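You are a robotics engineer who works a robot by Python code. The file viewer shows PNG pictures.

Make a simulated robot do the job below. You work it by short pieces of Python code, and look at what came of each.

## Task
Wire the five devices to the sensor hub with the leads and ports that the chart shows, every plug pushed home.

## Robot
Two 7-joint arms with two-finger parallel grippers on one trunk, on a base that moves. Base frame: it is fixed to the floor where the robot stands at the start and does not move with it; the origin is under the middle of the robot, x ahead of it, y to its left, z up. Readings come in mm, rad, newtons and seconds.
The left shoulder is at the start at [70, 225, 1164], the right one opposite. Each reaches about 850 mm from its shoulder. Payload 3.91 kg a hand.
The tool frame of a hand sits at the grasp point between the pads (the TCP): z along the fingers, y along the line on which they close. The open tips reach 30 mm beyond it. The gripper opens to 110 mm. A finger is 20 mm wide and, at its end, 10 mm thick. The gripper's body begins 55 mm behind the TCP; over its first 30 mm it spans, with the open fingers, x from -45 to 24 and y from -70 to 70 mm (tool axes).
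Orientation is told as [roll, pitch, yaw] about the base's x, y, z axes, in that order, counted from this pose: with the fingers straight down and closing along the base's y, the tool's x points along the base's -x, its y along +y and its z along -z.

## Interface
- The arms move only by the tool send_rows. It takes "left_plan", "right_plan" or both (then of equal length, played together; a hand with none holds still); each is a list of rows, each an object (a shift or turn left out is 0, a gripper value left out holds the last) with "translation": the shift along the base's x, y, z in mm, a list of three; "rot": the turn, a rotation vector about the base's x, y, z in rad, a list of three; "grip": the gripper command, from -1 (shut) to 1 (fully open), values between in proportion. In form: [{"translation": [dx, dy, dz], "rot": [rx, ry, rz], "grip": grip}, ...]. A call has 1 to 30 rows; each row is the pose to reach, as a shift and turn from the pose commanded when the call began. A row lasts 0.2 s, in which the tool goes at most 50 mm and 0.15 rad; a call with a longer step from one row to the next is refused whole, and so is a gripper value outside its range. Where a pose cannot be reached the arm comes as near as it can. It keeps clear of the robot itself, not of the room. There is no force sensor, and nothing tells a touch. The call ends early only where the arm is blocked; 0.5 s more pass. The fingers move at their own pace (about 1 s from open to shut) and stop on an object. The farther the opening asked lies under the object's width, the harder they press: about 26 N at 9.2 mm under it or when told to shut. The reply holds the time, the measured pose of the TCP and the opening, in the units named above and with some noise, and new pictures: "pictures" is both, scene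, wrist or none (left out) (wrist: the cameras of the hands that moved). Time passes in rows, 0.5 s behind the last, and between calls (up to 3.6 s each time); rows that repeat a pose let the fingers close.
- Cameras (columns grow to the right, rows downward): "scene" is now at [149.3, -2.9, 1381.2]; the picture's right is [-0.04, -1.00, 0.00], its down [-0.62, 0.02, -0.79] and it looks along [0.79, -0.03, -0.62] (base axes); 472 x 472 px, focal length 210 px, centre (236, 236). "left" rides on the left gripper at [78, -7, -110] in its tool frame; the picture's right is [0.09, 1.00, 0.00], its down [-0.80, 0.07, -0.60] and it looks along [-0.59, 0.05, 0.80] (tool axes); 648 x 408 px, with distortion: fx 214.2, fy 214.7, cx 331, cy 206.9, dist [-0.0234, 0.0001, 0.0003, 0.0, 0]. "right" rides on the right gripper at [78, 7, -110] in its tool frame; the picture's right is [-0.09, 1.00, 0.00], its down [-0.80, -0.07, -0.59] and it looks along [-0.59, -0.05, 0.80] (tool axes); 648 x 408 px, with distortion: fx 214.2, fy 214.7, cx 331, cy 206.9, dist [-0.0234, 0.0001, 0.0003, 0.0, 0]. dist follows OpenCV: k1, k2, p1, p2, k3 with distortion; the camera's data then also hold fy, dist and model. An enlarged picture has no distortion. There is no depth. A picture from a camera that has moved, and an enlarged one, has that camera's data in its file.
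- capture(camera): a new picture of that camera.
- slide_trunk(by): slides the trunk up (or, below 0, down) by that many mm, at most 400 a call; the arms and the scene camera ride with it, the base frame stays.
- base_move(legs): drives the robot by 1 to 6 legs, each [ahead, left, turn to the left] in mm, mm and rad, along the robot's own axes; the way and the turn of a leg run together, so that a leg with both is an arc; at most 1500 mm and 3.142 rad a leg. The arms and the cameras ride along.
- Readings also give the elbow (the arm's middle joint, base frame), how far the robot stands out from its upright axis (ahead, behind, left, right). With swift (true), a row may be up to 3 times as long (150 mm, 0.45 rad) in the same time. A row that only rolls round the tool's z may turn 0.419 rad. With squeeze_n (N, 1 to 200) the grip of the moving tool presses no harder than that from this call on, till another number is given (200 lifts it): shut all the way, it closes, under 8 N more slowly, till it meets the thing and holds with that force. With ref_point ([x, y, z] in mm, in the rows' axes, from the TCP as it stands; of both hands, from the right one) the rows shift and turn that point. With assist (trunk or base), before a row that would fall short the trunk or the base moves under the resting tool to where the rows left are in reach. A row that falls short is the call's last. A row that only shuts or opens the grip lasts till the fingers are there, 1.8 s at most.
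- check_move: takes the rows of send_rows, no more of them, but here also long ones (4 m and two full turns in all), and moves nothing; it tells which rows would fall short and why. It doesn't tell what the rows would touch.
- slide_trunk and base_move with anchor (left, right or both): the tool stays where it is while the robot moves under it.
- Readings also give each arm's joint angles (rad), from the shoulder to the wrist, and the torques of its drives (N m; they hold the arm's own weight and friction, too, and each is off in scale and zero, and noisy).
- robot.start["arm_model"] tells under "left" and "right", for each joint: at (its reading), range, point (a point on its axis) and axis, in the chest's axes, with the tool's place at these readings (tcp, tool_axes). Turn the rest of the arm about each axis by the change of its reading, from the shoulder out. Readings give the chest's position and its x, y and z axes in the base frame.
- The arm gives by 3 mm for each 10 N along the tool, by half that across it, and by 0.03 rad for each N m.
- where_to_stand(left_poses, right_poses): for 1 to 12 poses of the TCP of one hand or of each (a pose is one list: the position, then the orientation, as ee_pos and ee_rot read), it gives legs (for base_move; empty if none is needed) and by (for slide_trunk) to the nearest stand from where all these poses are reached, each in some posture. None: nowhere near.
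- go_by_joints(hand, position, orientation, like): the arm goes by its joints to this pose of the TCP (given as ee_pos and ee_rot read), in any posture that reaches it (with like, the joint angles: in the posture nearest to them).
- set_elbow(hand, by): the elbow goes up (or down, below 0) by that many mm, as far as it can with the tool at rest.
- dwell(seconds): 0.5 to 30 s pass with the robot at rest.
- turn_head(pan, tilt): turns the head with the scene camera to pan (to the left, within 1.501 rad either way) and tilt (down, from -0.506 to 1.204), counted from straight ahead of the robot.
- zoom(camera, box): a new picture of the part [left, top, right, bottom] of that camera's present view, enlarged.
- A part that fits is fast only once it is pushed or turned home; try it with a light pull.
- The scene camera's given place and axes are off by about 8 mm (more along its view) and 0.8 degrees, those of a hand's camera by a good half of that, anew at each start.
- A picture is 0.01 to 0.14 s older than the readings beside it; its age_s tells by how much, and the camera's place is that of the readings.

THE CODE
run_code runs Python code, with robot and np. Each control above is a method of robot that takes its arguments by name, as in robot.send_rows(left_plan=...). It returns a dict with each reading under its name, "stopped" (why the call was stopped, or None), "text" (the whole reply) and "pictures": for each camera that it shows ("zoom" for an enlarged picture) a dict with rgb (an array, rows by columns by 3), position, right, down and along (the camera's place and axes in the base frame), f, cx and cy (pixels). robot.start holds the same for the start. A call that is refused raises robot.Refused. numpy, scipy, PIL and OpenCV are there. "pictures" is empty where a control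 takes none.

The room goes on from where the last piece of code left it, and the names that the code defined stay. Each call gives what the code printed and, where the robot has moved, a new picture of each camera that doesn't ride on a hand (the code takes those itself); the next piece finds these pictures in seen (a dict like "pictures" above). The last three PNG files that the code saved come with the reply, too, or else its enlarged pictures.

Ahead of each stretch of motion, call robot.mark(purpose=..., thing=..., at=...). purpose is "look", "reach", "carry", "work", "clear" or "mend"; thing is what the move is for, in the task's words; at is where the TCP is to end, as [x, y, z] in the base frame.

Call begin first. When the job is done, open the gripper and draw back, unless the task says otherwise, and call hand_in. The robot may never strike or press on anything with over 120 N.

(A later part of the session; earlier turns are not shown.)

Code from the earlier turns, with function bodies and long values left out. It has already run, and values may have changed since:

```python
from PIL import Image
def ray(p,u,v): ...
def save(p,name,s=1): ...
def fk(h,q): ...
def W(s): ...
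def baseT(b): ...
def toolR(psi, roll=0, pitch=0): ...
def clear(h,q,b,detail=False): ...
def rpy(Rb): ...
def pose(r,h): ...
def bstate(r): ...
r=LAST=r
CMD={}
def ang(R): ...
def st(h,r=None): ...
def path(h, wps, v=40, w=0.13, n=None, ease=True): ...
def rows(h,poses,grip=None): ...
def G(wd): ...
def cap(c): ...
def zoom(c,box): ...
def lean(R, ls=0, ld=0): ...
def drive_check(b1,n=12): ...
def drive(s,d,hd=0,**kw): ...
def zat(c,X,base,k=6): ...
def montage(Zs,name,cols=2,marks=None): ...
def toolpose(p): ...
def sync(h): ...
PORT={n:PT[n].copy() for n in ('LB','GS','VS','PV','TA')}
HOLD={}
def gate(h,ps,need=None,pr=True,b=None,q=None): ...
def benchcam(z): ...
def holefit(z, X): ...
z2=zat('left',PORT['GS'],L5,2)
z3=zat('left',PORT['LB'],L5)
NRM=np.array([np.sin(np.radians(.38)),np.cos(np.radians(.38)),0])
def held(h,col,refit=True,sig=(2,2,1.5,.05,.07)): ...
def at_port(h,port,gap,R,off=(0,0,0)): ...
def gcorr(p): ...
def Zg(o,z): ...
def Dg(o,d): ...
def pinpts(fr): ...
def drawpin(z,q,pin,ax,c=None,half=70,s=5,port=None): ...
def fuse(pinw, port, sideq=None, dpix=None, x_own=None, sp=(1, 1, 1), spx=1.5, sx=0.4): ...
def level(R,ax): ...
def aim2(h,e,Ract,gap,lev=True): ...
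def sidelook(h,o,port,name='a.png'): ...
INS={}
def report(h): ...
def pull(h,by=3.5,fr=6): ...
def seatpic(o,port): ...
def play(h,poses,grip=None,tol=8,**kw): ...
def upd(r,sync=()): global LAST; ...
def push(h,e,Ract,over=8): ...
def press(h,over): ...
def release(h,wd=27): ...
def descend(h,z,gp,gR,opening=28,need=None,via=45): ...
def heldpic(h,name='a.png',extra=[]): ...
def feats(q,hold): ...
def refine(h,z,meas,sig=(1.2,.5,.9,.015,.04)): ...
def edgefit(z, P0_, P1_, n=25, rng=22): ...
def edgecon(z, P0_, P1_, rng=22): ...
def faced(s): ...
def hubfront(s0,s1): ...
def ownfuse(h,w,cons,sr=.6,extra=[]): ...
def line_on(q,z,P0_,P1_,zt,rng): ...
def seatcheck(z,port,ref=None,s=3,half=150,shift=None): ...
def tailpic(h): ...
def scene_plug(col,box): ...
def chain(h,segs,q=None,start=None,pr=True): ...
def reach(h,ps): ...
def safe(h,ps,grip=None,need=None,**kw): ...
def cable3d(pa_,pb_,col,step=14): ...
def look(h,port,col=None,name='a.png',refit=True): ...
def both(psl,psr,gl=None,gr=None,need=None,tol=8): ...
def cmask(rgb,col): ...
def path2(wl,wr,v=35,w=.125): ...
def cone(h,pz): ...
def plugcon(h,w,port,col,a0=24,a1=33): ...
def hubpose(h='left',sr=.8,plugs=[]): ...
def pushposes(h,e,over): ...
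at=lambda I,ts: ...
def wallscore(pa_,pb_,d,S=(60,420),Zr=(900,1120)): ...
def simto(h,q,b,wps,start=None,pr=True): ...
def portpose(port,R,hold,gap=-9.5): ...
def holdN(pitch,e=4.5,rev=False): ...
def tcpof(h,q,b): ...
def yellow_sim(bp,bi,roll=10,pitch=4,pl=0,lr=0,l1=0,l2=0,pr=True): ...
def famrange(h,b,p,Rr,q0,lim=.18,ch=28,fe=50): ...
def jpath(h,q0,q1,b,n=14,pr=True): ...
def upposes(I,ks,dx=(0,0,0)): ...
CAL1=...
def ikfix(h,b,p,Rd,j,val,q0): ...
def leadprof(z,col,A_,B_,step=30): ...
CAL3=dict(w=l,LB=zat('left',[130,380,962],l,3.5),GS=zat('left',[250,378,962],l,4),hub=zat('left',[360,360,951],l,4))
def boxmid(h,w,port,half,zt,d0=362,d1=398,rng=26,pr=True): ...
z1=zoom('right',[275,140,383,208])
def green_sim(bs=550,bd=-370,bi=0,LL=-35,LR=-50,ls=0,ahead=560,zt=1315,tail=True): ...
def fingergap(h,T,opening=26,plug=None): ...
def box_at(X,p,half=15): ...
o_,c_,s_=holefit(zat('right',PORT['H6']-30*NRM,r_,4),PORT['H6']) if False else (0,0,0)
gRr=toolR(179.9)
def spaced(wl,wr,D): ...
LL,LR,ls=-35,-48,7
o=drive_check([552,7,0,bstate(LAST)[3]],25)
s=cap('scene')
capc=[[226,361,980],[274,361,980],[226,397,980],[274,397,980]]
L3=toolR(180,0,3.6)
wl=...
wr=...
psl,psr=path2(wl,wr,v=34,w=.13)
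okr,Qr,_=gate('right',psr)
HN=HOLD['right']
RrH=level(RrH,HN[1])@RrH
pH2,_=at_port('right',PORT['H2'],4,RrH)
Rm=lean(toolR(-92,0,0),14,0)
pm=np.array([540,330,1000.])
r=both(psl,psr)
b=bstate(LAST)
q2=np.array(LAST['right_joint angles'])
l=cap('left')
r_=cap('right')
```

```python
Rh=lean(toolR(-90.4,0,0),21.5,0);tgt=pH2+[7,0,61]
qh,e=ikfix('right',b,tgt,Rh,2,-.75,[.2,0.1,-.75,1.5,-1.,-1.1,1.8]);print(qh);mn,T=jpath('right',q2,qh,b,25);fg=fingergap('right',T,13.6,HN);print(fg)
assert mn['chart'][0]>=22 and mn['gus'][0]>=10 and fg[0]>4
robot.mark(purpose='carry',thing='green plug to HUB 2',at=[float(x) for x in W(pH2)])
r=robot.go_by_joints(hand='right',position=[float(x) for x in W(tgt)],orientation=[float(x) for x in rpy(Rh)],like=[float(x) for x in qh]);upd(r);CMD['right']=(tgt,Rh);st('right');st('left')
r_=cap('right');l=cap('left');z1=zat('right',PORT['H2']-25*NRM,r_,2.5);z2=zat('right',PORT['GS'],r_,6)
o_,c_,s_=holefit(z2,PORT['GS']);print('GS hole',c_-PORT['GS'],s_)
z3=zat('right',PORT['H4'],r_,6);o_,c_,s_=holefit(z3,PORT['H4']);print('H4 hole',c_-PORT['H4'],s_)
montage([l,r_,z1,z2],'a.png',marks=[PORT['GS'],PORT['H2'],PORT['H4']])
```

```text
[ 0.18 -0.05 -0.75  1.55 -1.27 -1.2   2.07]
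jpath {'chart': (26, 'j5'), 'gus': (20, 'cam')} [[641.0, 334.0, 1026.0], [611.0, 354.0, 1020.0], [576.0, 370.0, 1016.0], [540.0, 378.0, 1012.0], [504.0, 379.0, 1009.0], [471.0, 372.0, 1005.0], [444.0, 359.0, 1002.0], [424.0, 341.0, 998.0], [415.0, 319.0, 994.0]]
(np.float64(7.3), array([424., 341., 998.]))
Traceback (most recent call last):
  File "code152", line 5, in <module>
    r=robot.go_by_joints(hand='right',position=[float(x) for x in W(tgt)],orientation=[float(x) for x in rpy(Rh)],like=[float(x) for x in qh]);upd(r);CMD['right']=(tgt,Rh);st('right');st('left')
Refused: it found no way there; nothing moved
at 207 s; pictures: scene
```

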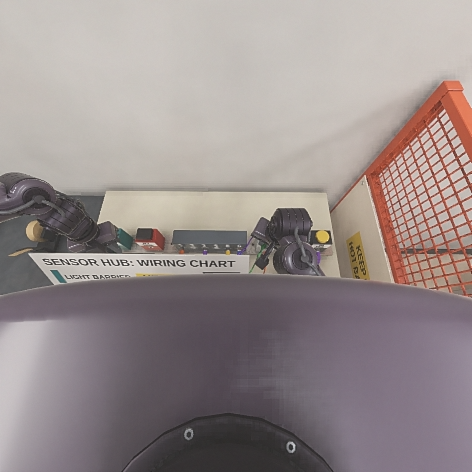

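```python
cands=[]
for s_,d_,z_ in((425,345,1005),(440,350,1010),(460,350,1010),(430,360,1020)):
  for roll,ld in((20,0),(20,-5),(26,-4)):
    Rc=lean(toolR(-90.4,0,-ld),roll,0);p=np.array([s_,d_,z_],float)
    for j3 in(-.6,-.7,-.8):
        qh,e=ikfix('right',b,p,Rc,2,j3,[.2,0.1,j3,1.5,-1.,-1.1,1.8]);mn,T=jpath('right',q2,qh,b,19,pr=False);fg=fingergap('right',T,13.6,HN)
        if qh[4]<-1.28 or mn['chart'][0]<22: continue
        qe,ok,mn2=simto('right',qh,b,[(pH2+[8,0,56],RrH),(pH2,RrH),(pH2+NRM*23,RrH)],pr=False)
        print((s_,d_,z_),roll,ld,qh,fk('right',qh)[0][3].round(),'path',mn['chart'],mn['gus'][0],fg[0],'end',clear('right',qh,b,True)['chart'],'then',ok,mn2['chart'],mn2['gus'][0],qe)
```

```text
(425, 345, 1005) 20 -5 [ 0.15 -0.06 -0.7   1.6  -1.16 -1.29  1.92] [ 126. -194. -293.] path (28, 'j5') 25 10.2 end (35, 'fa') then True (29, 'fa') 21 [ 0.25 -0.02 -0.85  1.35 -0.91 -1.07  1.78]
(425, 345, 1005) 20 -5 [ 0.26 -0.   -0.8   1.59 -1.24 -1.2   2.12] [ 157. -210. -286.] path (26, 'j5') 25 11.5 end (38, 'cam') then True (29, 'cam') 21 [ 0.32  0.01 -0.94  1.34 -0.96 -1.    1.9 ]
(425, 345, 1005) 26 -4 [ 0.04 -0.07 -0.6   1.65 -1.05 -1.24  1.7 ] [  95. -192. -297.] path (32, 'cam') 18 9.4 end (37, 'fa') then True (19, 'fa') 17 [ 0.18 -0.06 -0.79  1.36 -0.85 -1.13  1.65]
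(425, 345, 1005) 26 -4 [ 0.15  0.   -0.7   1.63 -1.13 -1.14  1.91] [ 126. -213. -294.] path (32, 'cam') 18 10.3 end (41, 'cam') then True (30, 'cam') 17 [ 0.26 -0.02 -0.87  1.35 -0.93 -1.06  1.8 ]
(425, 345, 1005) 26 -4 [ 0.24  0.07 -0.8   1.63 -1.15 -1.06  2.05] [ 153. -230. -287.] path (29, 'j5') 18 11.6 end (41, 'cam') then True (30, 'cam') 17 [ 0.33  0.01 -0.95  1.34 -0.96 -0.99  1.92]
(440, 350, 1010) 20 -5 [ 0.09 -0.09 -0.6   1.64 -1.21 -1.35  1.86] [ 110. -186. -295.] path (32, 'cam') 20 10.0 end (38, 'fa') then True (28, 'fa') 18 [ 0.22 -0.03 -0.83  1.35 -0.9  -1.09  1.73]
(440, 350, 1010) 26 -4 [ 0.1  -0.03 -0.6   1.66 -1.2  -1.19  1.87] [ 113. -206. -296.] path (32, 'cam') 17 10.1 end (43, 'cam') then True (32, 'cam') 14 [ 0.24 -0.03 -0.85  1.35 -0.91 -1.08  1.76]
(440, 350, 1010) 26 -4 [ 0.19  0.05 -0.7   1.66 -1.23 -1.1   2.02] [ 138. -226. -291.] path (32, 'cam') 17 11.2 end (43, 'cam') then True (32, 'cam') 14 [ 0.3  -0.   -0.91  1.34 -0.95 -1.02  1.87]
(440, 350, 1010) 26 -4 [ 0.28  0.11 -0.8   1.66 -1.22 -1.01  2.12] [ 162. -243. -284.] path (32, 'cam') 17 12.5 end (43, 'cam') then True (32, 'cam') 14 [ 0.36  0.02 -0.98  1.33 -0.98 -0.96  1.96]
(460, 350, 1010) 26 -4 [ 0.2   0.11 -0.7   1.7  -1.27 -1.05  2.07] [ 142. -245. -290.] path (32, 'cam') 16 11.7 end (43, 'cam') then True (33, 'cam') 9 [ 0.32  0.01 -0.94  1.34 -0.96 -1.    1.91]
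(460, 350, 1010) 26 -4 [ 0.28  0.17 -0.8   1.7  -1.25 -0.97  2.16] [ 164. -262. -282.] path (32, 'cam') 16 13.1 end (43, 'cam') then True (33, 'cam') 9 [ 0.38  0.03 -1.01  1.33 -0.98 -0.94  2.  ]
(430, 360, 1020) 26 -4 [ 0.15 -0.06 -0.6   1.62 -1.26 -1.19  1.93] [ 128. -195. -292.] path (32, 'cam') 31 10.3 end (46, 'cam') then True (33, 'fa') 20 [ 0.25 -0.02 -0.86  1.35 -0.92 -1.07  1.78]
(430, 360, 1020) 26 -4 [ 0.24  0.01 -0.7   1.62 -1.27 -1.1   2.06] [ 153. -215. -287.] path (32, 'cam') 31 11.5 end (46, 'cam') then True (34, 'cam') 20 [ 0.31  0.   -0.92  1.34 -0.95 -1.01  1.89]
(430, 360, 1020) 26 -4 [ 0.32  0.07 -0.8   1.62 -1.26 -1.01  2.17] [ 176. -232. -280.] path (32, 'cam') 31 12.9 end (46, 'cam') then True (34, 'cam') 20 [ 0.37  0.03 -1.    1.33 -0.98 -0.95  1.98]
at 207 s; pictures: none, as the robot has not moved
```

```python
Rh=lean(toolR(-90.4,0,4),26,0);tgt=np.array([435,349,1009.])
qh,e=ikfix('right',b,tgt,Rh,2,-.7,[.2,0.1,-.7,1.5,-1.,-1.1,1.8]);print(qh);mn,T=jpath('right',q2,qh,b,25);fg=fingergap('right',T,13.6,HN);print(fg)
assert mn['chart'][0]>=22 and mn['gus'][0]>=10 and fg[0]>4
robot.mark(purpose='carry',thing='green plug to HUB 2',at=[float(x) for x in W(pH2)])
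r=robot.go_by_joints(hand='right',position=[float(x) for x in W(tgt)],orientation=[float(x) for x in rpy(Rh)],like=[float(x) for x in qh]);upd(r);CMD['right']=(tgt,Rh);st('right');st('left')
r_=cap('right');l=cap('left');z1=zat('right',PORT['H2']-25*NRM,r_,2.5);z2=zat('right',PORT['GS'],r_,6)
o_,c_,s_=holefit(z2,PORT['GS']);print('GS hole',c_-PORT['GS'],s_)
z3=zat('right',PORT['H4'],r_,6);o_,c_,s_=holefit(z3,PORT['H4']);print('H4 hole',c_-PORT['H4'],s_)
montage([l,r_,z1,z2],'a.png',marks=[PORT['GS'],PORT['H2'],PORT['H4']])
```

```text
[ 0.18  0.03 -0.7   1.65 -1.2  -1.11  1.99]
jpath {'chart': (32, 'cam'), 'gus': (17, 'cam')} [[641.0, 334.0, 1026.0], [616.0, 359.0, 1024.0], [585.0, 378.0, 1023.0], [553.0, 391.0, 1022.0], [520.0, 396.0, 1021.0], [490.0, 394.0, 1019.0], [464.0, 384.0, 1017.0], [445.0, 369.0, 1013.0], [435.0, 349.0, 1009.0]]
(np.float64(10.8), array([ 633.,  343., 1025.]))
Traceback (most recent call last):
  File "code154", line 5, in <module>
    r=robot.go_by_joints(hand='right',position=[float(x) for x in W(tgt)],orientation=[float(x) for x in rpy(Rh)],like=[float(x) for x in qh]);upd(r);CMD['right']=(tgt,Rh);st('right');st('left')
Refused: it found no way there; nothing moved
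at 207 s; pictures: scene
```

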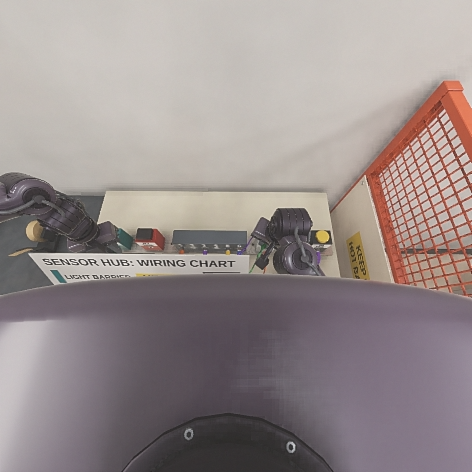

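```python
def P6(p,R): return [float(x) for x in W(p)]+[float(x) for x in rpy(R)]
for p,R_ in((tgt,Rh),(pH2,RrH),(np.array([540,335,1005.]),lean(toolR(-90.4),6,0))):
    try:
        r=robot.where_to_stand(right_poses=[P6(p,R_)]);print(p,r['text'] if isinstance(r,dict) else r)
    except Exception as ex: print('ERR',ex)
CMD['right']=pose(LAST,'right')
print(robot.check_move(right_plan=rows('right',[(tgt,Rh)]))['text'])
print(robot.check_move(right_plan=rows('right',[(np.array([560,345,1015.]),lean(toolR(-95),6,-5)),(tgt,Rh),(pH2,RrH)]))['text'])
R,t=baseT(b)
for u in np.linspace(0,1,9):
    q=q2+(qh-q2)*u;P=fk('right',q)[0];print(round(u,2),q,[(R@P[i]+t).round().tolist() for i in(3,4,5)],{k:v for k,v in clear('right',q,b,True).items() if v[0]<70})
```

```text
[ 435.  349. 1009.] legs: []
by: 0.0
[407.65 319.17 932.64] legs: []
by: 0.0
[ 540.  335. 1005.] legs: []
by: 0.0
right hand would fall short: row 1 (row 1: the arm would meet the robot's body; short by 70.0 mm and 0.175 rad; another posture of the arm reaches the last pose; with assist the robot looks for a place from which the rows are in reach)
right hand would fall short: row 2, 3 (row 2: the arm would meet the robot's body; short by 50.0 mm and 0.14 rad; another posture of the arm reaches the last pose; with assist the robot looks for a place from which the rows are in reach)
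0.0 [-0.31  0.21 -0.57  2.17  0.55 -1.61  0.54] [[831.0, 3.0, 1154.0], [669.0, 233.0, 1198.0], [664.0, 307.0, 1212.0]] {'chart': (32, 'cam')}
0.12 [-0.25  0.19 -0.59  2.1   0.33 -1.55  0.72] [[824.0, 20.0, 1149.0], [659.0, 249.0, 1192.0], [638.0, 319.0, 1208.0]] {'chart': (40, 'cam')}
0.25 [-0.19  0.17 -0.61  2.04  0.11 -1.49  0.9 ] [[817.0, 37.0, 1145.0], [650.0, 265.0, 1187.0], [613.0, 328.0, 1204.0]] {'chart': (36, 'j5'), 'gus': (61, 'cam')}
0.38 [-0.13  0.15 -0.62  1.97 -0.11 -1.42  1.09] [[810.0, 55.0, 1142.0], [640.0, 281.0, 1184.0], [589.0, 334.0, 1200.0]] {'chart': (35, 'j5'), 'gus': (50, 'cam')}
0.5 [-0.07  0.12 -0.64  1.91 -0.33 -1.36  1.27] [[803.0, 73.0, 1141.0], [630.0, 297.0, 1182.0], [568.0, 337.0, 1195.0]] {'chart': (37, 'j5'), 'gus': (43, 'cam')}
0.62 [-0.    0.1  -0.65  1.84 -0.55 -1.3   1.45] [[795.0, 92.0, 1141.0], [619.0, 313.0, 1181.0], [550.0, 338.0, 1191.0]] {'chart': (43, 'j5'), 'gus': (37, 'cam')}
0.75 [ 0.06  0.08 -0.67  1.78 -0.77 -1.24  1.63] [[788.0, 110.0, 1142.0], [609.0, 329.0, 1181.0], [535.0, 338.0, 1187.0]] {'chart': (49, 'j6'), 'gus': (32, 'cam')}
0.88 [ 0.12  0.05 -0.68  1.71 -0.98 -1.17  1.81] [[781.0, 128.0, 1144.0], [599.0, 345.0, 1182.0], [524.0, 337.0, 1183.0]] {'chart': (51, 'j6'), 'gus': (25, 'cam')}
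1.0 [ 0.18  0.03 -0.7   1.65 -1.2  -1.11  1.99] [[774.0, 146.0, 1148.0], [589.0, 360.0, 1184.0], [518.0, 336.0, 1179.0]] {'chart': (42, 'cam'), 'gus': (17, 'cam')}
at 207 s; pictures: scene
```

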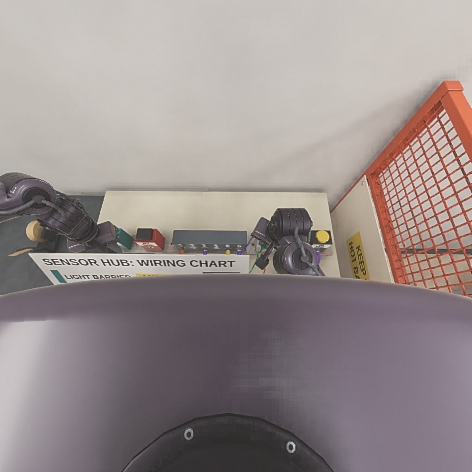

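```python
robot.mark(purpose='carry',thing='green plug to HUB 2',at=[float(x) for x in W(pH2)])
ps=path('right',[([634,343,1037],lean(toolR(246),7.5,-8)),([618,362,1042],lean(toolR(251),9,-8))],v=14,w=.08,ease=False)
safe('right',ps);st('right')
b=bstate(LAST);q2=np.array(LAST['right_joint angles'])
qh,e=ikfix('right',b,tgt,Rh,2,-.7,[.2,0.1,-.7,1.5,-1.,-1.1,1.8]);print(qh);mn,T=jpath('right',q2,qh,b,25);fg=fingergap('right',T,13.6,HN);print(fg)
assert mn['chart'][0]>=22 and mn['gus'][0]>=10 and fg[0]>4
r=robot.go_by_joints(hand='right',position=[float(x) for x in W(tgt)],orientation=[float(x) for x in rpy(Rh)],like=[float(x) for x in qh]);upd(r);CMD['right']=(tgt,Rh);st('right');st('left')
r_=cap('right');l=cap('left');z1=zat('right',PORT['H2']-25*NRM,r_,2.5);z2=zat('right',PORT['GS'],r_,6)
montage([l,r_,z1,z2],'a.png',marks=[PORT['GS'],PORT['H2'],PORT['H4']])
```

```text
gate right 4 OK {'chart': (32, 'cam')} qend [-0.21  0.13 -0.56  2.11  0.48 -1.68  0.44] limit j6 0.33
 dq [-0.01 -0.    0.01  0.01 -0.   -0.01 -0.01]
right tcp [ 618.   361.5 1043.4] psi/lean s/lean d [-109.4    9.2   -7.5] w 13.5 q [-0.22  0.12 -0.55  2.13  0.48 -1.69  0.43] el [ 804.   29. 1144.] b [ 552.85    5.68    0.01 1439.9 ] {'chart': (36, 'cam')}
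[ 0.18  0.03 -0.7   1.65 -1.2  -1.11  1.99]
jpath {'chart': (33, 'j5'), 'gus': (17, 'cam')} [[619.0, 361.0, 1046.0], [597.0, 382.0, 1043.0], [570.0, 399.0, 1041.0], [541.0, 408.0, 1039.0], [511.0, 411.0, 1036.0], [482.0, 405.0, 1031.0], [459.0, 392.0, 1025.0], [442.0, 373.0, 1017.0], [435.0, 349.0, 1009.0]]
(np.float64(18.3), array([ 435.,  349., 1009.]))
Traceback (most recent call last):
  File "code156", line 7, in <module>
    r=robot.go_by_joints(hand='right',position=[float(x) for x in W(tgt)],orientation=[float(x) for x in rpy(Rh)],like=[float(x) for x in qh]);upd(r);CMD['right']=(tgt,Rh);st('right');st('left')
Refused: it found no way there; nothing moved
at 209 s; pictures: scene
```

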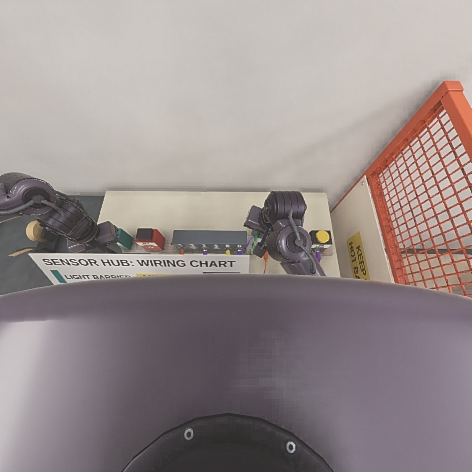

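```python
res=[]
for s_,d_,z_ in((425,340,998),(425,360,1005),(440,350,1002),(440,380,1010),(460,370,1008),(415,380,1010)):
  for roll,ld in((22,-4),(28,0),(28,-8),(34,-4),(22,-12)):
    Rc=lean(toolR(-90.4,0,-ld),roll,0);p=np.array([s_,d_,z_],float)
    for j5 in(-.75,-.95):
        qh,e=ikfix('right',b,p,Rc,4,j5,[.05,0.,-.6,1.65,j5,-1.2,1.6])
        el=fk('right',qh)[0][3]
        if e>.1 or np.hypot(el[0],el[1])<205 or qh[5]<-1.42: continue
        mn,T=jpath('right',q2,qh,b,15,pr=False);fg=fingergap('right',T,13.6,HN)
        if mn['chart'][0]<20 or fg[0]<5 or mn['dev'][0]<10: continue
        qe,ok,mn2=simto('right',qh,b,[(pH2+[7,0,58],RrH),(pH2,RrH),(pH2+NRM*23,RrH)],pr=False)
        res.append((mn2['chart'][0],p,roll,ld,qh))
        print((s_,d_,z_),roll,ld,qh,el.round(),'path',mn['chart'],mn['gus'][0],fg[0],'then',ok,mn2['chart'],mn2['gus'][0],qe,fk('right',qe)[0][3].round())
```

```text
(425, 340, 998) 28 -8 [-0.02  0.02 -0.69  1.73 -0.75 -1.17  1.5 ] [  76. -217. -300.] path (24, 'j5') 7 8.1 then False (9, 'fa') 10 [ 0.11 -0.09 -0.72  1.38 -0.75 -1.19  1.48] [ 114. -184. -294.]
(425, 340, 998) 34 -4 [-0.07 -0.07 -0.52  1.68 -0.95 -1.1   1.5 ] [  63. -196. -299.] path (35, 'j5') 5 7.4 then False (12, 'fa') 5 [ 0.13 -0.08 -0.74  1.38 -0.79 -1.17  1.53] [ 120. -187. -293.]
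(425, 360, 1005) 28 -8 [-0.04 -0.07 -0.6   1.7  -0.75 -1.22  1.4 ] [  72. -194. -299.] path (29, 'j5') 23 12.7 then False (4, 'fa') 20 [ 0.07 -0.11 -0.7   1.39 -0.69 -1.21  1.39] [ 104. -180. -294.]
(425, 360, 1005) 28 -8 [ 0.17  0.07 -0.76  1.67 -0.95 -1.08  1.82] [ 131. -234. -293.] path (29, 'j5') 23 12.7 then True (32, 'fa') 20 [ 0.25 -0.02 -0.86  1.35 -0.92 -1.07  1.78] [ 154. -203. -286.]
(425, 360, 1005) 22 -12 [ 0.15  0.06 -0.83  1.69 -0.75 -1.23  1.68] [ 124. -229. -295.] path (20, 'j5') 26 12.6 then False (17, 'fa') 23 [ 0.16 -0.07 -0.76  1.37 -0.82 -1.15  1.59] [ 128. -191. -292.]
(440, 350, 1002) 28 -8 [-0.1  -0.05 -0.57  1.75 -0.75 -1.22  1.36] [  55. -200. -299.] path (30, 'j5') 7 11.3 then False (2, 'fa') 7 [ 0.06 -0.12 -0.69  1.4  -0.67 -1.22  1.36] [ 101. -178. -294.]
(440, 350, 1002) 28 -8 [ 0.11  0.11 -0.74  1.72 -0.95 -1.08  1.8 ] [ 115. -244. -296.] path (31, 'j5') 7 12.1 then True (30, 'fa') 7 [ 0.24 -0.03 -0.84  1.35 -0.91 -1.08  1.76] [ 150. -202. -287.]
(440, 350, 1002) 22 -12 [ 0.1   0.11 -0.82  1.75 -0.75 -1.22  1.67] [ 112. -243. -296.] path (20, 'j5') 8 11.7 then False (16, 'fa') 10 [ 0.15 -0.07 -0.76  1.37 -0.82 -1.15  1.59] [ 127. -191. -292.]
(440, 380, 1010) 28 -8 [ 0.04 -0.05 -0.55  1.66 -0.95 -1.19  1.57] [  97. -199. -298.] path (36, 'cam') 37 17.7 then False (15, 'fa') 21 [ 0.15 -0.07 -0.75  1.37 -0.81 -1.16  1.57] [ 125. -190. -292.]
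(440, 380, 1010) 22 -12 [ 0.09  0.02 -0.7   1.7  -0.75 -1.26  1.54] [ 109. -217. -297.] path (28, 'j5') 34 17.6 then False (9, 'fa') 22 [ 0.11 -0.09 -0.72  1.38 -0.76 -1.19  1.48] [ 114. -185. -294.]
(440, 380, 1010) 22 -12 [ 0.24  0.09 -0.81  1.67 -0.95 -1.17  1.87] [ 151. -238. -288.] path (29, 'j5') 34 17.6 then True (31, 'cam') 22 [ 0.25 -0.02 -0.86  1.35 -0.92 -1.06  1.79] [ 155. -204. -286.]
(460, 370, 1008) 28 -8 [-0.05 -0.06 -0.47  1.73 -0.95 -1.22  1.47] [  69. -197. -299.] path (36, 'cam') 27 15.7 then False (11, 'fa') 13 [ 0.11 -0.09 -0.72  1.38 -0.76 -1.18  1.49] [ 115. -185. -294.]
(460, 370, 1008) 22 -12 [ 0.02  0.05 -0.66  1.77 -0.75 -1.27  1.49] [  87. -227. -300.] path (30, 'j5') 19 15.6 then False (8, 'fa') 13 [ 0.09 -0.1  -0.71  1.39 -0.73 -1.2   1.44] [ 110. -183. -294.]
(460, 370, 1008) 22 -12 [ 0.16  0.13 -0.76  1.74 -0.95 -1.18  1.82] [ 129. -250. -293.] path (31, 'j5') 19 15.6 then True (28, 'fa') 13 [ 0.23 -0.03 -0.84  1.35 -0.9  -1.09  1.74] [ 148. -201. -288.]
(415, 380, 1010) 28 -8 [ 0.18 -0.01 -0.7   1.6  -0.95 -1.11  1.75] [ 135. -211. -292.] path (32, 'j5') 46 17.7 then True (25, 'fa') 23 [ 0.22 -0.04 -0.82  1.35 -0.89 -1.1   1.72] [ 145. -199. -289.]
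(415, 380, 1010) 22 -12 [ 0.17  0.   -0.79  1.63 -0.75 -1.24  1.63] [ 132. -211. -293.] path (23, 'j5') 47 17.6 then False (11, 'fa') 24 [ 0.14 -0.07 -0.75  1.37 -0.81 -1.16  1.56] [ 124. -190. -292.]
(415, 380, 1010) 22 -12 [ 0.35  0.07 -0.93  1.6  -0.95 -1.12  2.  ] [ 181. -231. -277.] path (24, 'j5') 47 17.6 then True (30, 'cam') 24 [ 0.32  0.   -0.93  1.34 -0.96 -1.01  1.9 ] [ 172. -210. -281.]
at 209 s; pictures: none, as the robot has not moved
```

```python
Rh=lean(toolR(-90.4,0,12),22,0);tgt=np.array([438,380,1012.])
qh,e=ikfix('right',b,tgt,Rh,4,-.95,[0.24,0.09,-0.81,1.67,-0.95,-1.17,1.87]);print(qh);mn,T=jpath('right',q2,qh,b,25);fg=fingergap('right',T,13.6,HN);print(fg)
assert mn['chart'][0]>=22 and mn['gus'][0]>=10 and fg[0]>4
robot.mark(purpose='carry',thing='green plug to HUB 2',at=[float(x) for x in W(pH2)])
try:
    r=robot.go_by_joints(hand='right',position=[float(x) for x in W(tgt)],orientation=[float(x) for x in rpy(Rh)],like=[float(x) for x in qh]);upd(r);CMD['right']=(tgt,Rh)
except robot.Refused as ex: print('REFUSED',ex)
st('right');st('left')
r_=cap('right');l=cap('left');z1=zat('right',PORT['H2']-25*NRM,r_,2.5);z2=zat('right',PORT['GS'],r_,6)
montage([l,r_,z1,z2],'a.png',marks=[PORT['GS'],PORT['H2'],PORT['H4']])
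```

```text
[ 0.23  0.08 -0.8   1.67 -0.95 -1.18  1.86]
jpath {'chart': (29, 'j5'), 'gus': (35, 'cam')} [[619.0, 361.0, 1046.0], [597.0, 381.0, 1045.0], [571.0, 397.0, 1044.0], [543.0, 408.0, 1043.0], [515.0, 414.0, 1040.0], [489.0, 413.0, 1036.0], [466.0, 407.0, 1030.0], [449.0, 395.0, 1022.0], [438.0, 380.0, 1012.0]]
(np.float64(19.6), array([ 438.,  380., 1012.]))
right tcp [ 439.2  380.4 1011.2] psi/lean s/lean d [-94.9  21.3 -12.1] w 13.5 q [ 0.2   0.07 -0.78  1.69 -0.93 -1.2   1.82] el [ 785.  146. 1149.] b [ 552.85    5.68    0.01 1437.7 ] {'chart': (52, 'j6'), 'gus': (32, 'cam')}
left tcp [ 171.5  318.2 1004. ] psi/lean s/lean d [112.4  -2.2   4.6] w 13.4 q [ 1.09  1.44 -1.66  1.94 -1.1  -0.19 -0.74] el [  33.  123. 1412.] b [ 552.85    5.68    0.01 1437.7 ] {'chart': (40, 'j6'), 'gus': (68, 'body')}
at 212 s; pictures: scene, a.png
```

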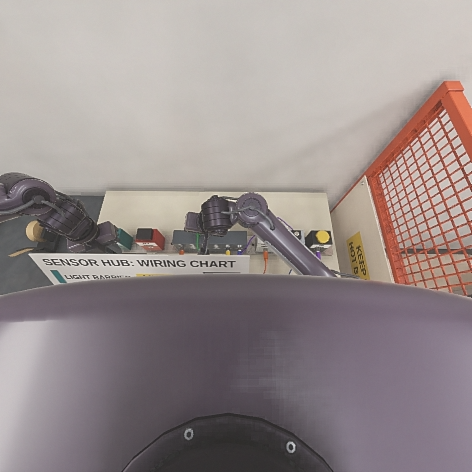

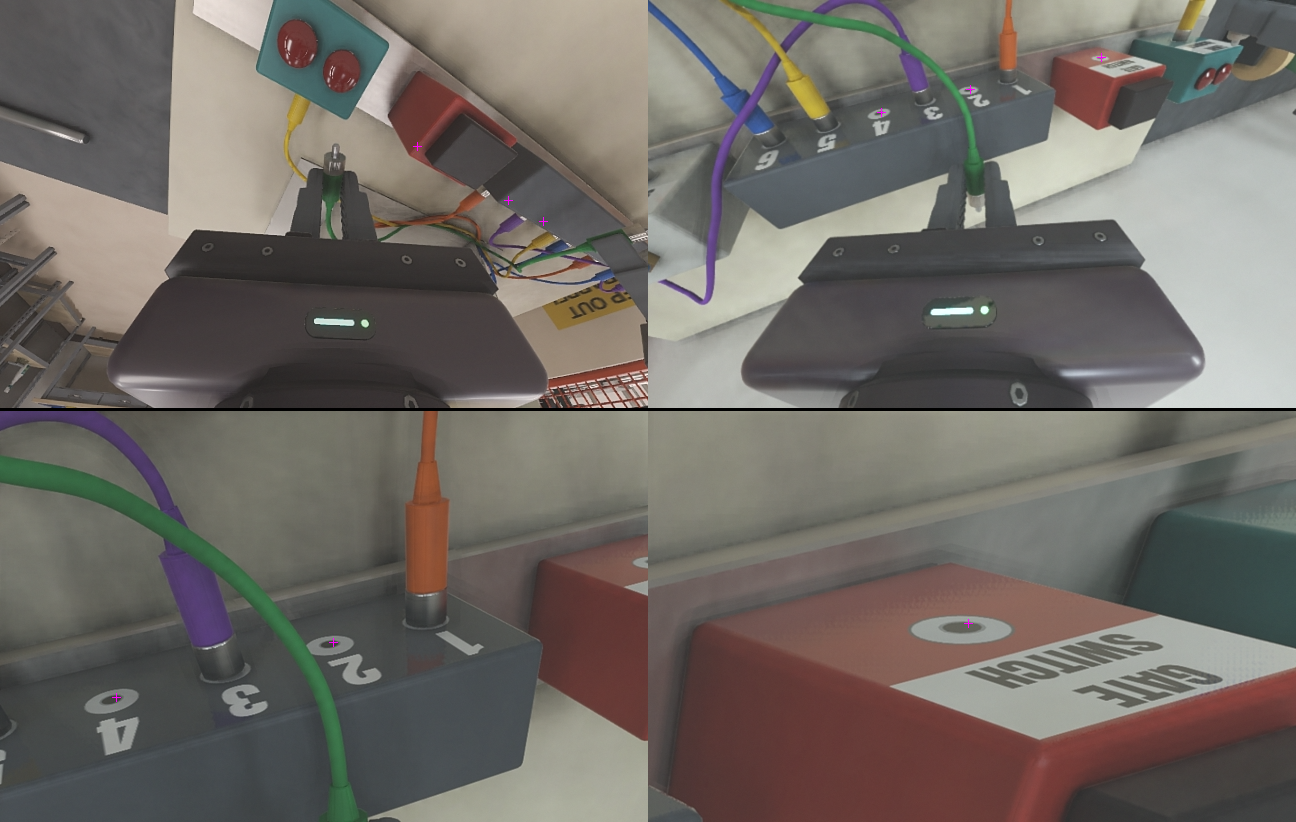

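```python
zl=heldpic('left','b.png');zr,o=held('right','green',True)
RlG=toolR(89.6,0,3.6);RlG=level(RlG,HOLD['left'][1])@RlG;pL,_=at_port('left',PORT['GS'],4.5,RlG)
RrH=lean(toolR(-90.4,0,0),19,0);RrH=level(RrH,HOLD['right'][1])@RrH;pH2,_=at_port('right',PORT['H2'],4.5,RrH);print(ang(RlG),pL,ang(RrH),pH2)
for h in('left','right'): sync(h);CMD[h]=((CMD[h][0]+pose(LAST,h)[0])/2,CMD[h][1])
psl,psr=path2([(pL+[-22,-3,58],toolR(95,0,4)),(pL+[-4,-2,32],RlG),(pL,RlG)],[(pH2+[10,3,62],lean(RrH,1,-1)),(pH2+[2,-1,32],RrH),(pH2,RrH)],v=22,w=.09)
print(fingergap('left',psl,13.6,HOLD['left']),fingergap('right',psr,13.6,HOLD['right']))
robot.mark(purpose='carry',thing='green plugs to GATE SWITCH and HUB 2',at=[float(x) for x in W(pH2)])
r=both(psl,psr);st('left');st('right')
eR,Ra=look('right','H2','green',name='c.png')
z,q,pinw,Rl,w=sidelook('left','right','GS');zl=heldpic('left','b.png')
```

```text
plug [-28.75  -0.15  24.26] [-1.   -0.01  0.  ] pitch 0.1 shift [0.05 0.05 0.04 0.   0.   0.28] 35 [0.2  0.07 0.37 0.   0.03 0.04]
[89.66  0.02  3.56] [248.96 320.49 935.48] [-90.07  19.    -0.19] [407.28 318.65 932.73]
(np.float64(1.5), array([249., 320., 935.])) (np.float64(1.4), array([411., 319., 972.]))
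gate left 9 OK {'chart': (22, 'fa'), 'gus': (43, 'body'), 'dev': (18, 'body')} qend [ 0.99  1.15 -1.75  1.85 -0.98 -0.37 -0.97] limit j5 0.35
gate right 9 OK {'chart': (24, 'fa'), 'gus': (20, 'cam'), 'dev': (17, 'body')} qend [ 0.18 -0.02 -0.87  1.42 -0.89 -1.13  1.77] limit j2 0.29
left off 3.5 dq [-0.03  0.01  0.02  0.01  0.   -0.02 -0.01]
right off 0.9 dq [-0.02  0.    0.01  0.01  0.02 -0.01 -0.03]
left tcp [249.4 317.5 933.8] psi/lean s/lean d [89.3  0.1  3.3] w 13.4 q [ 0.96  1.16 -1.72  1.87 -0.98 -0.39 -0.98] el [  61.  186. 1359.] b [ 552.85    5.68    0.01 1437.7 ] {'chart': (18, 'fa'), 'gus': (40, 'body'), 'dev': (20, 'body')}
right tcp [406.9 318.5 931.9] psi/lean s/lean d [-89.7  19.   -0. ] w 13.5 q [ 0.17 -0.02 -0.86  1.43 -0.87 -1.14  1.74] el [ 757.  137. 1146.] b [ 552.85    5.68    0.01 1437.7 ] {'chart': (38, 'fa'), 'gus': (28, 'cam'), 'dev': (18, 'body')}
plug [-29.1   -0.48  25.53] [-1.   -0.01  0.03] shift [ 0.36 -0.15 -0.52 -0.01 -0.02  0.24] 61
hole [325.8 292.1] [1.7  0.   2.05] 39 port-pin [1.89 6.62 1.53] axis [ 0.    1.   -0.03] tool-cmd [-0.28  0.33 -0.07]
port-pin by readings [0.1  8.24 0.43]
at 214 s; pictures: scene, c.png, a.png, b.png
```

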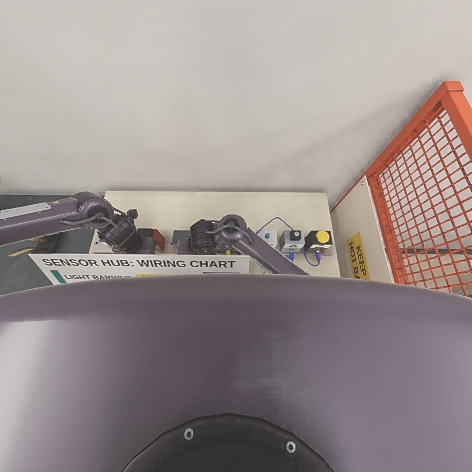

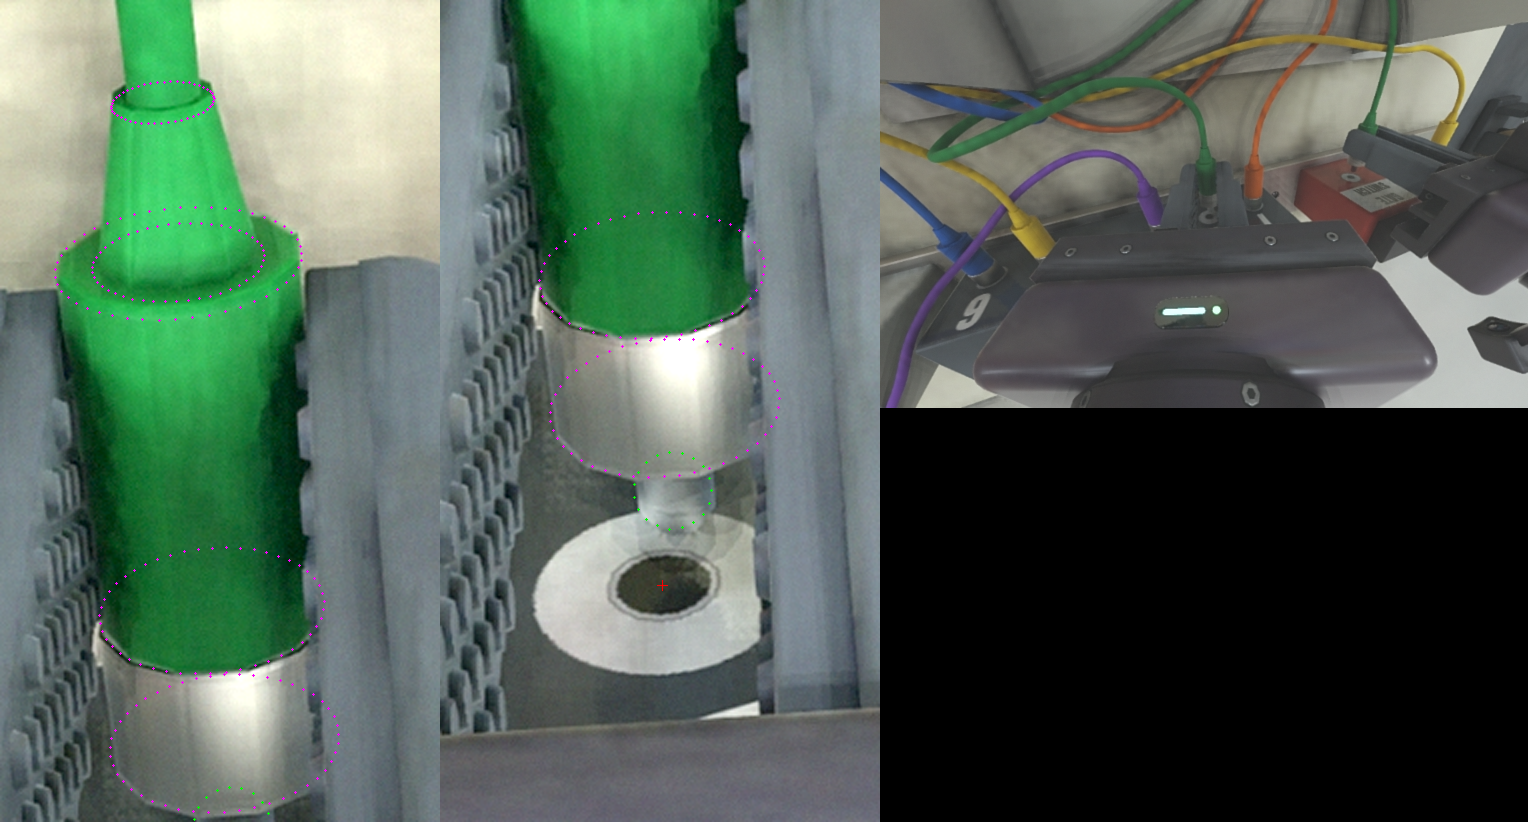

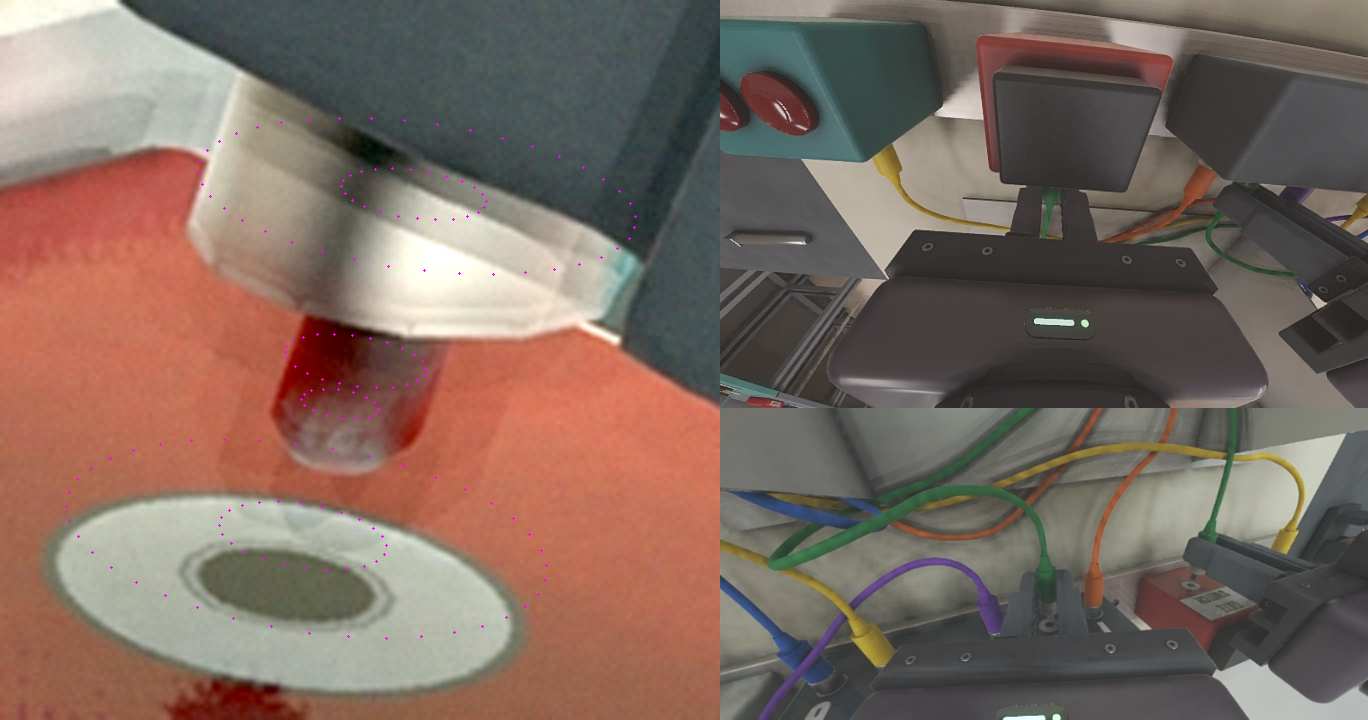

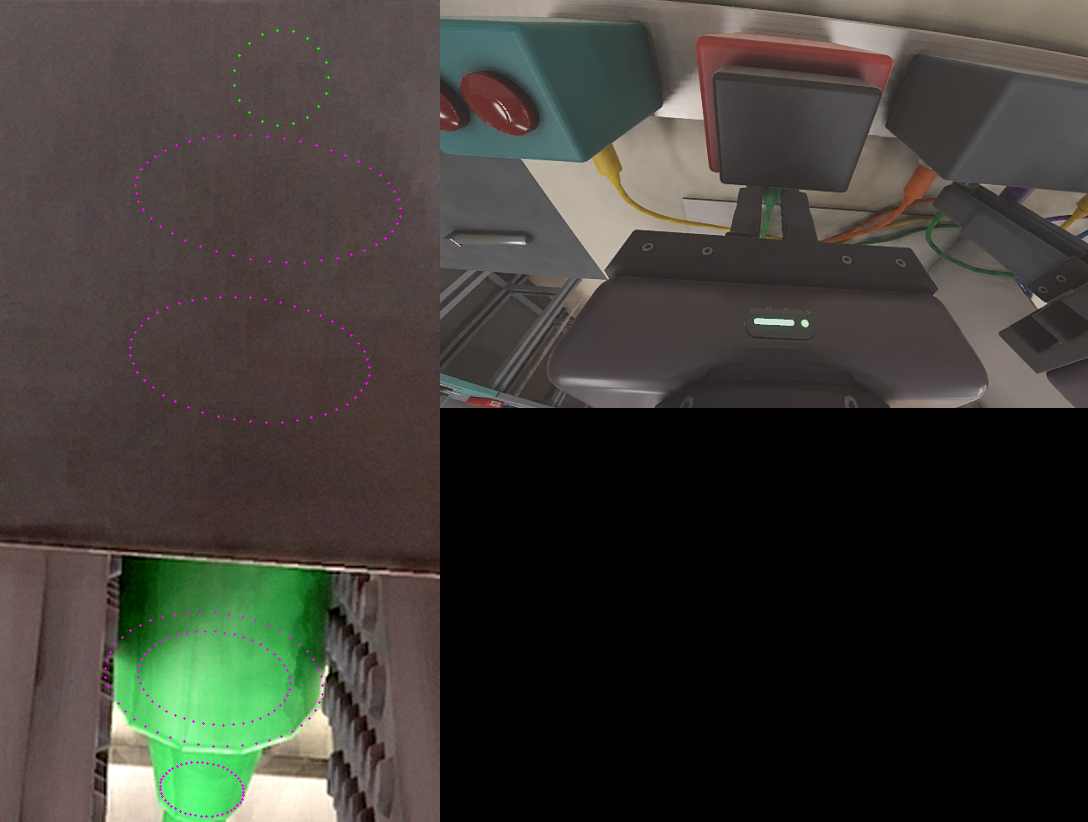

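```python
mid,wd,Zs=boxmid('left',w,'GS',23.3,980,367,392,rng=30);tl,Rl=toolpose(w);x_own=mid-(Rl@HOLD['left'][0])[0];print('width',wd,'x_own',x_own)
eL=fuse(pinw,PORT['GS'],q,(3,2),x_own);print('GS port-pin',eL,'lateral',eL-NRM*(eL@NRM),'gap',eL@NRM-2.2,'axis',Rl@HOLD['left'][1])
base=cap('right');zH=zoom('right',[275,168,383,236]);zG=zat('right',PORT['GS'],base,6);A=[];y=[]
for z_,P_ in((zH,PORT['H2']),(zG,PORT['GS'])):
    oo,c_,s_=holefit(z_,P_);o,d=ray(benchcam(z_),oo[1],oo[2]);Pm=np.eye(3)-np.outer(d,d)/(d@d);A.append(Pm/.3);y.append(Pm@(P_-o)/.3);print(oo[1:],c_-P_,s_,d)
A.append(np.eye(3)/1.5);y.append((pose(LAST,'right')[0]-toolpose(zH)[0])/2/1.5)
dl=np.linalg.lstsq(np.vstack(A),np.concatenate(y),rcond=None)[0];print('camera shift',dl,'res',(np.vstack(A)@dl-np.concatenate(y))[:6]*.3)
t_,R_=toolpose(zH);print('H2 port-pin',PORT['H2']-(t_+dl+R_@HOLD['right'][0]),'earlier',eR,'tool',t_,pose(LAST,'right')[0],ang(R_),ang(pose(LAST,'right')[1]))
montage(Zs+[zH,zG],'a.png',marks=[[249.3-23.3,380,980],[249.3+23.3,380,980],PORT['H2'],PORT['GS']])
```

```text
edge -1 225.53 inl 14 slope 0.0007 cam [ 241.58  409.07 1046.29]
edge 1 273.18 inl 25 slope 0.0029 cam [ 241.58  409.07 1046.29]
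width 47.647883920292685 x_own 0.7669508350802627
px/mm [[-4.7, 1.3], [-1.9, 5.4], [5.1, 2.4]]
pin correction [-0.57  0.39  0.2 ] +- [0.35 0.31 0.35]
GS port-pin [0.67 7.86 0.22] lateral [ 0.61 -0.    0.22] gap 5.659720470270692 axis [0.01 1.   0.01]
(np.float64(325.8125112378371), np.float64(292.11631869661585)) [1.7  0.   2.05] 41.712944 [-0.2   0.63 -0.75]
(np.float64(311.97313418650594), np.float64(219.97743616817345)) [3.95 0.   2.9 ] 23.066963 [-0.73  0.45 -0.52]
camera shift [-1.29 -1.39 -0.81] res [ 0.03 -0.2  -0.18  0.02  0.24  0.18]
H2 port-pin [1.8  7.   1.49] earlier [1.89 6.62 1.53] tool [407.08 319.48 933.43] [406.91 318.49 931.9 ] [-89.95  19.24   0.03] [-89.71  18.97  -0.01]
at 214 s; pictures: a.png
```

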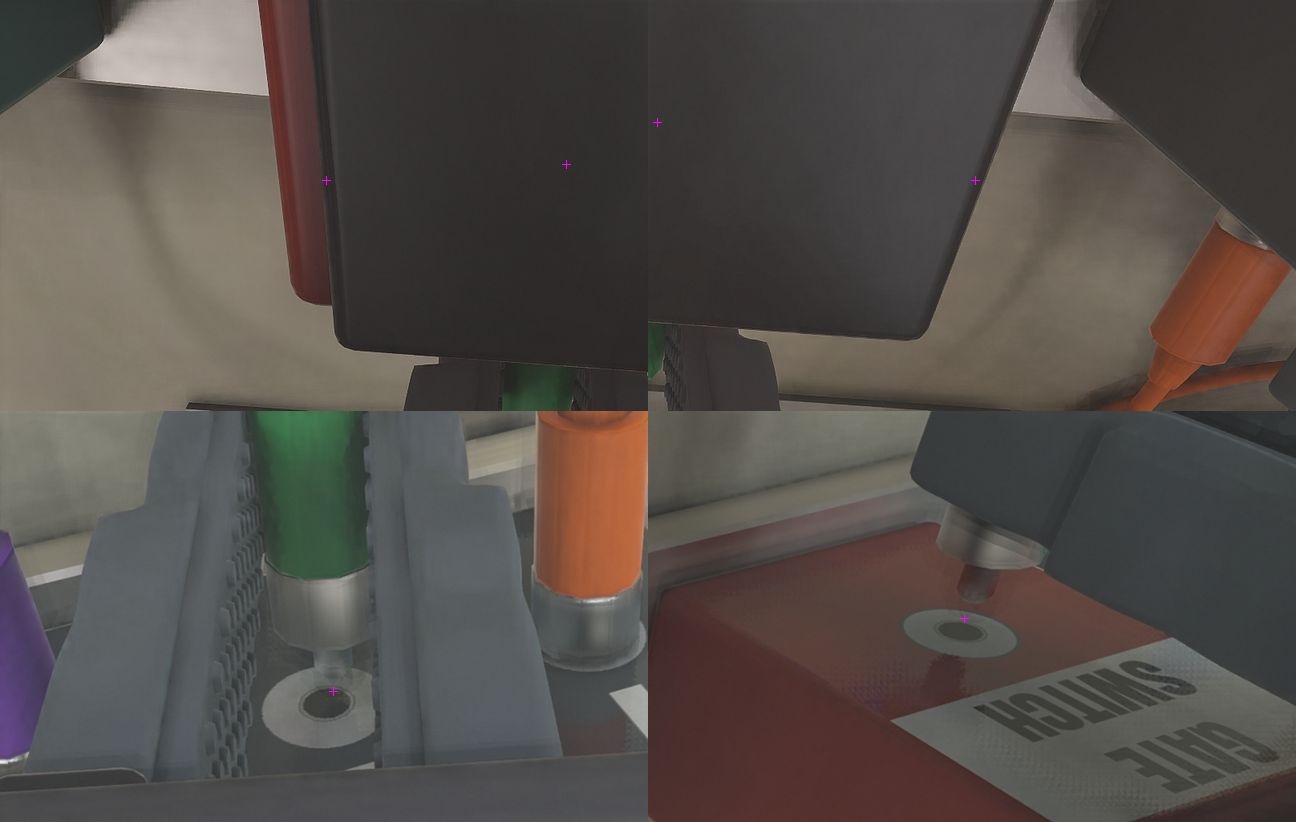

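```python
eR=np.array([1.75,7.0,1.15])
pushposes('left',eL,11);pushposes('right',eR,9);IL,IR=INS['left'],INS['right']
robot.mark(purpose='work',thing='green plugs into GATE SWITCH and HUB 2',at=[float(x) for x in W(IR['seat'])])
both(at(IL,[-13.8,-12,-10,-7.5,-5]),at(IR,[-13.2,-11.8,-10,-7.5,-5]),need=dict(dev=-2));report('left');report('right')
e2,Ra=look('right','H2',None,name='c.png')
z,q,pinw,Rl,w=sidelook('left','right','GS')
```

```text
gate left 5 OK {'chart': (21, 'fa'), 'dev': (11, 'body')} qend [ 0.98  1.13 -1.71  1.82 -1.01 -0.36 -0.98] limit j5 0.46
gate right 5 OK {'chart': (39, 'fa'), 'gus': (28, 'cam'), 'dev': (13, 'body')} qend [ 0.18 -0.03 -0.83  1.4  -0.89 -1.14  1.74] limit j2 0.37
left off 4.1 dq [-0.01  0.   -0.    0.01  0.01 -0.01 -0.  ]
right off 4.8 dq [ 0.01  0.01 -0.01  0.01 -0.01  0.01  0.02]
force [ 0.6   3.97 -0.89] pin [249.96 354.49 909.77] cmd-seat -4.999999999999985 w 13.4
force [-3.15  7.39 -4.46] pin [399.46 353.27 910.78] cmd-seat -4.999999999999985 w 13.5
hole [325.3 259.7] [1.3  0.   3.85] 12 port-pin [ 1.    2.31 -0.07] axis [-0.    1.   -0.03] tool-cmd [-1.49 -3.74  1.17]
port-pin by readings [-0.61  0.7   0.07]
at 215 s; pictures: scene, c.png, a.png
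```

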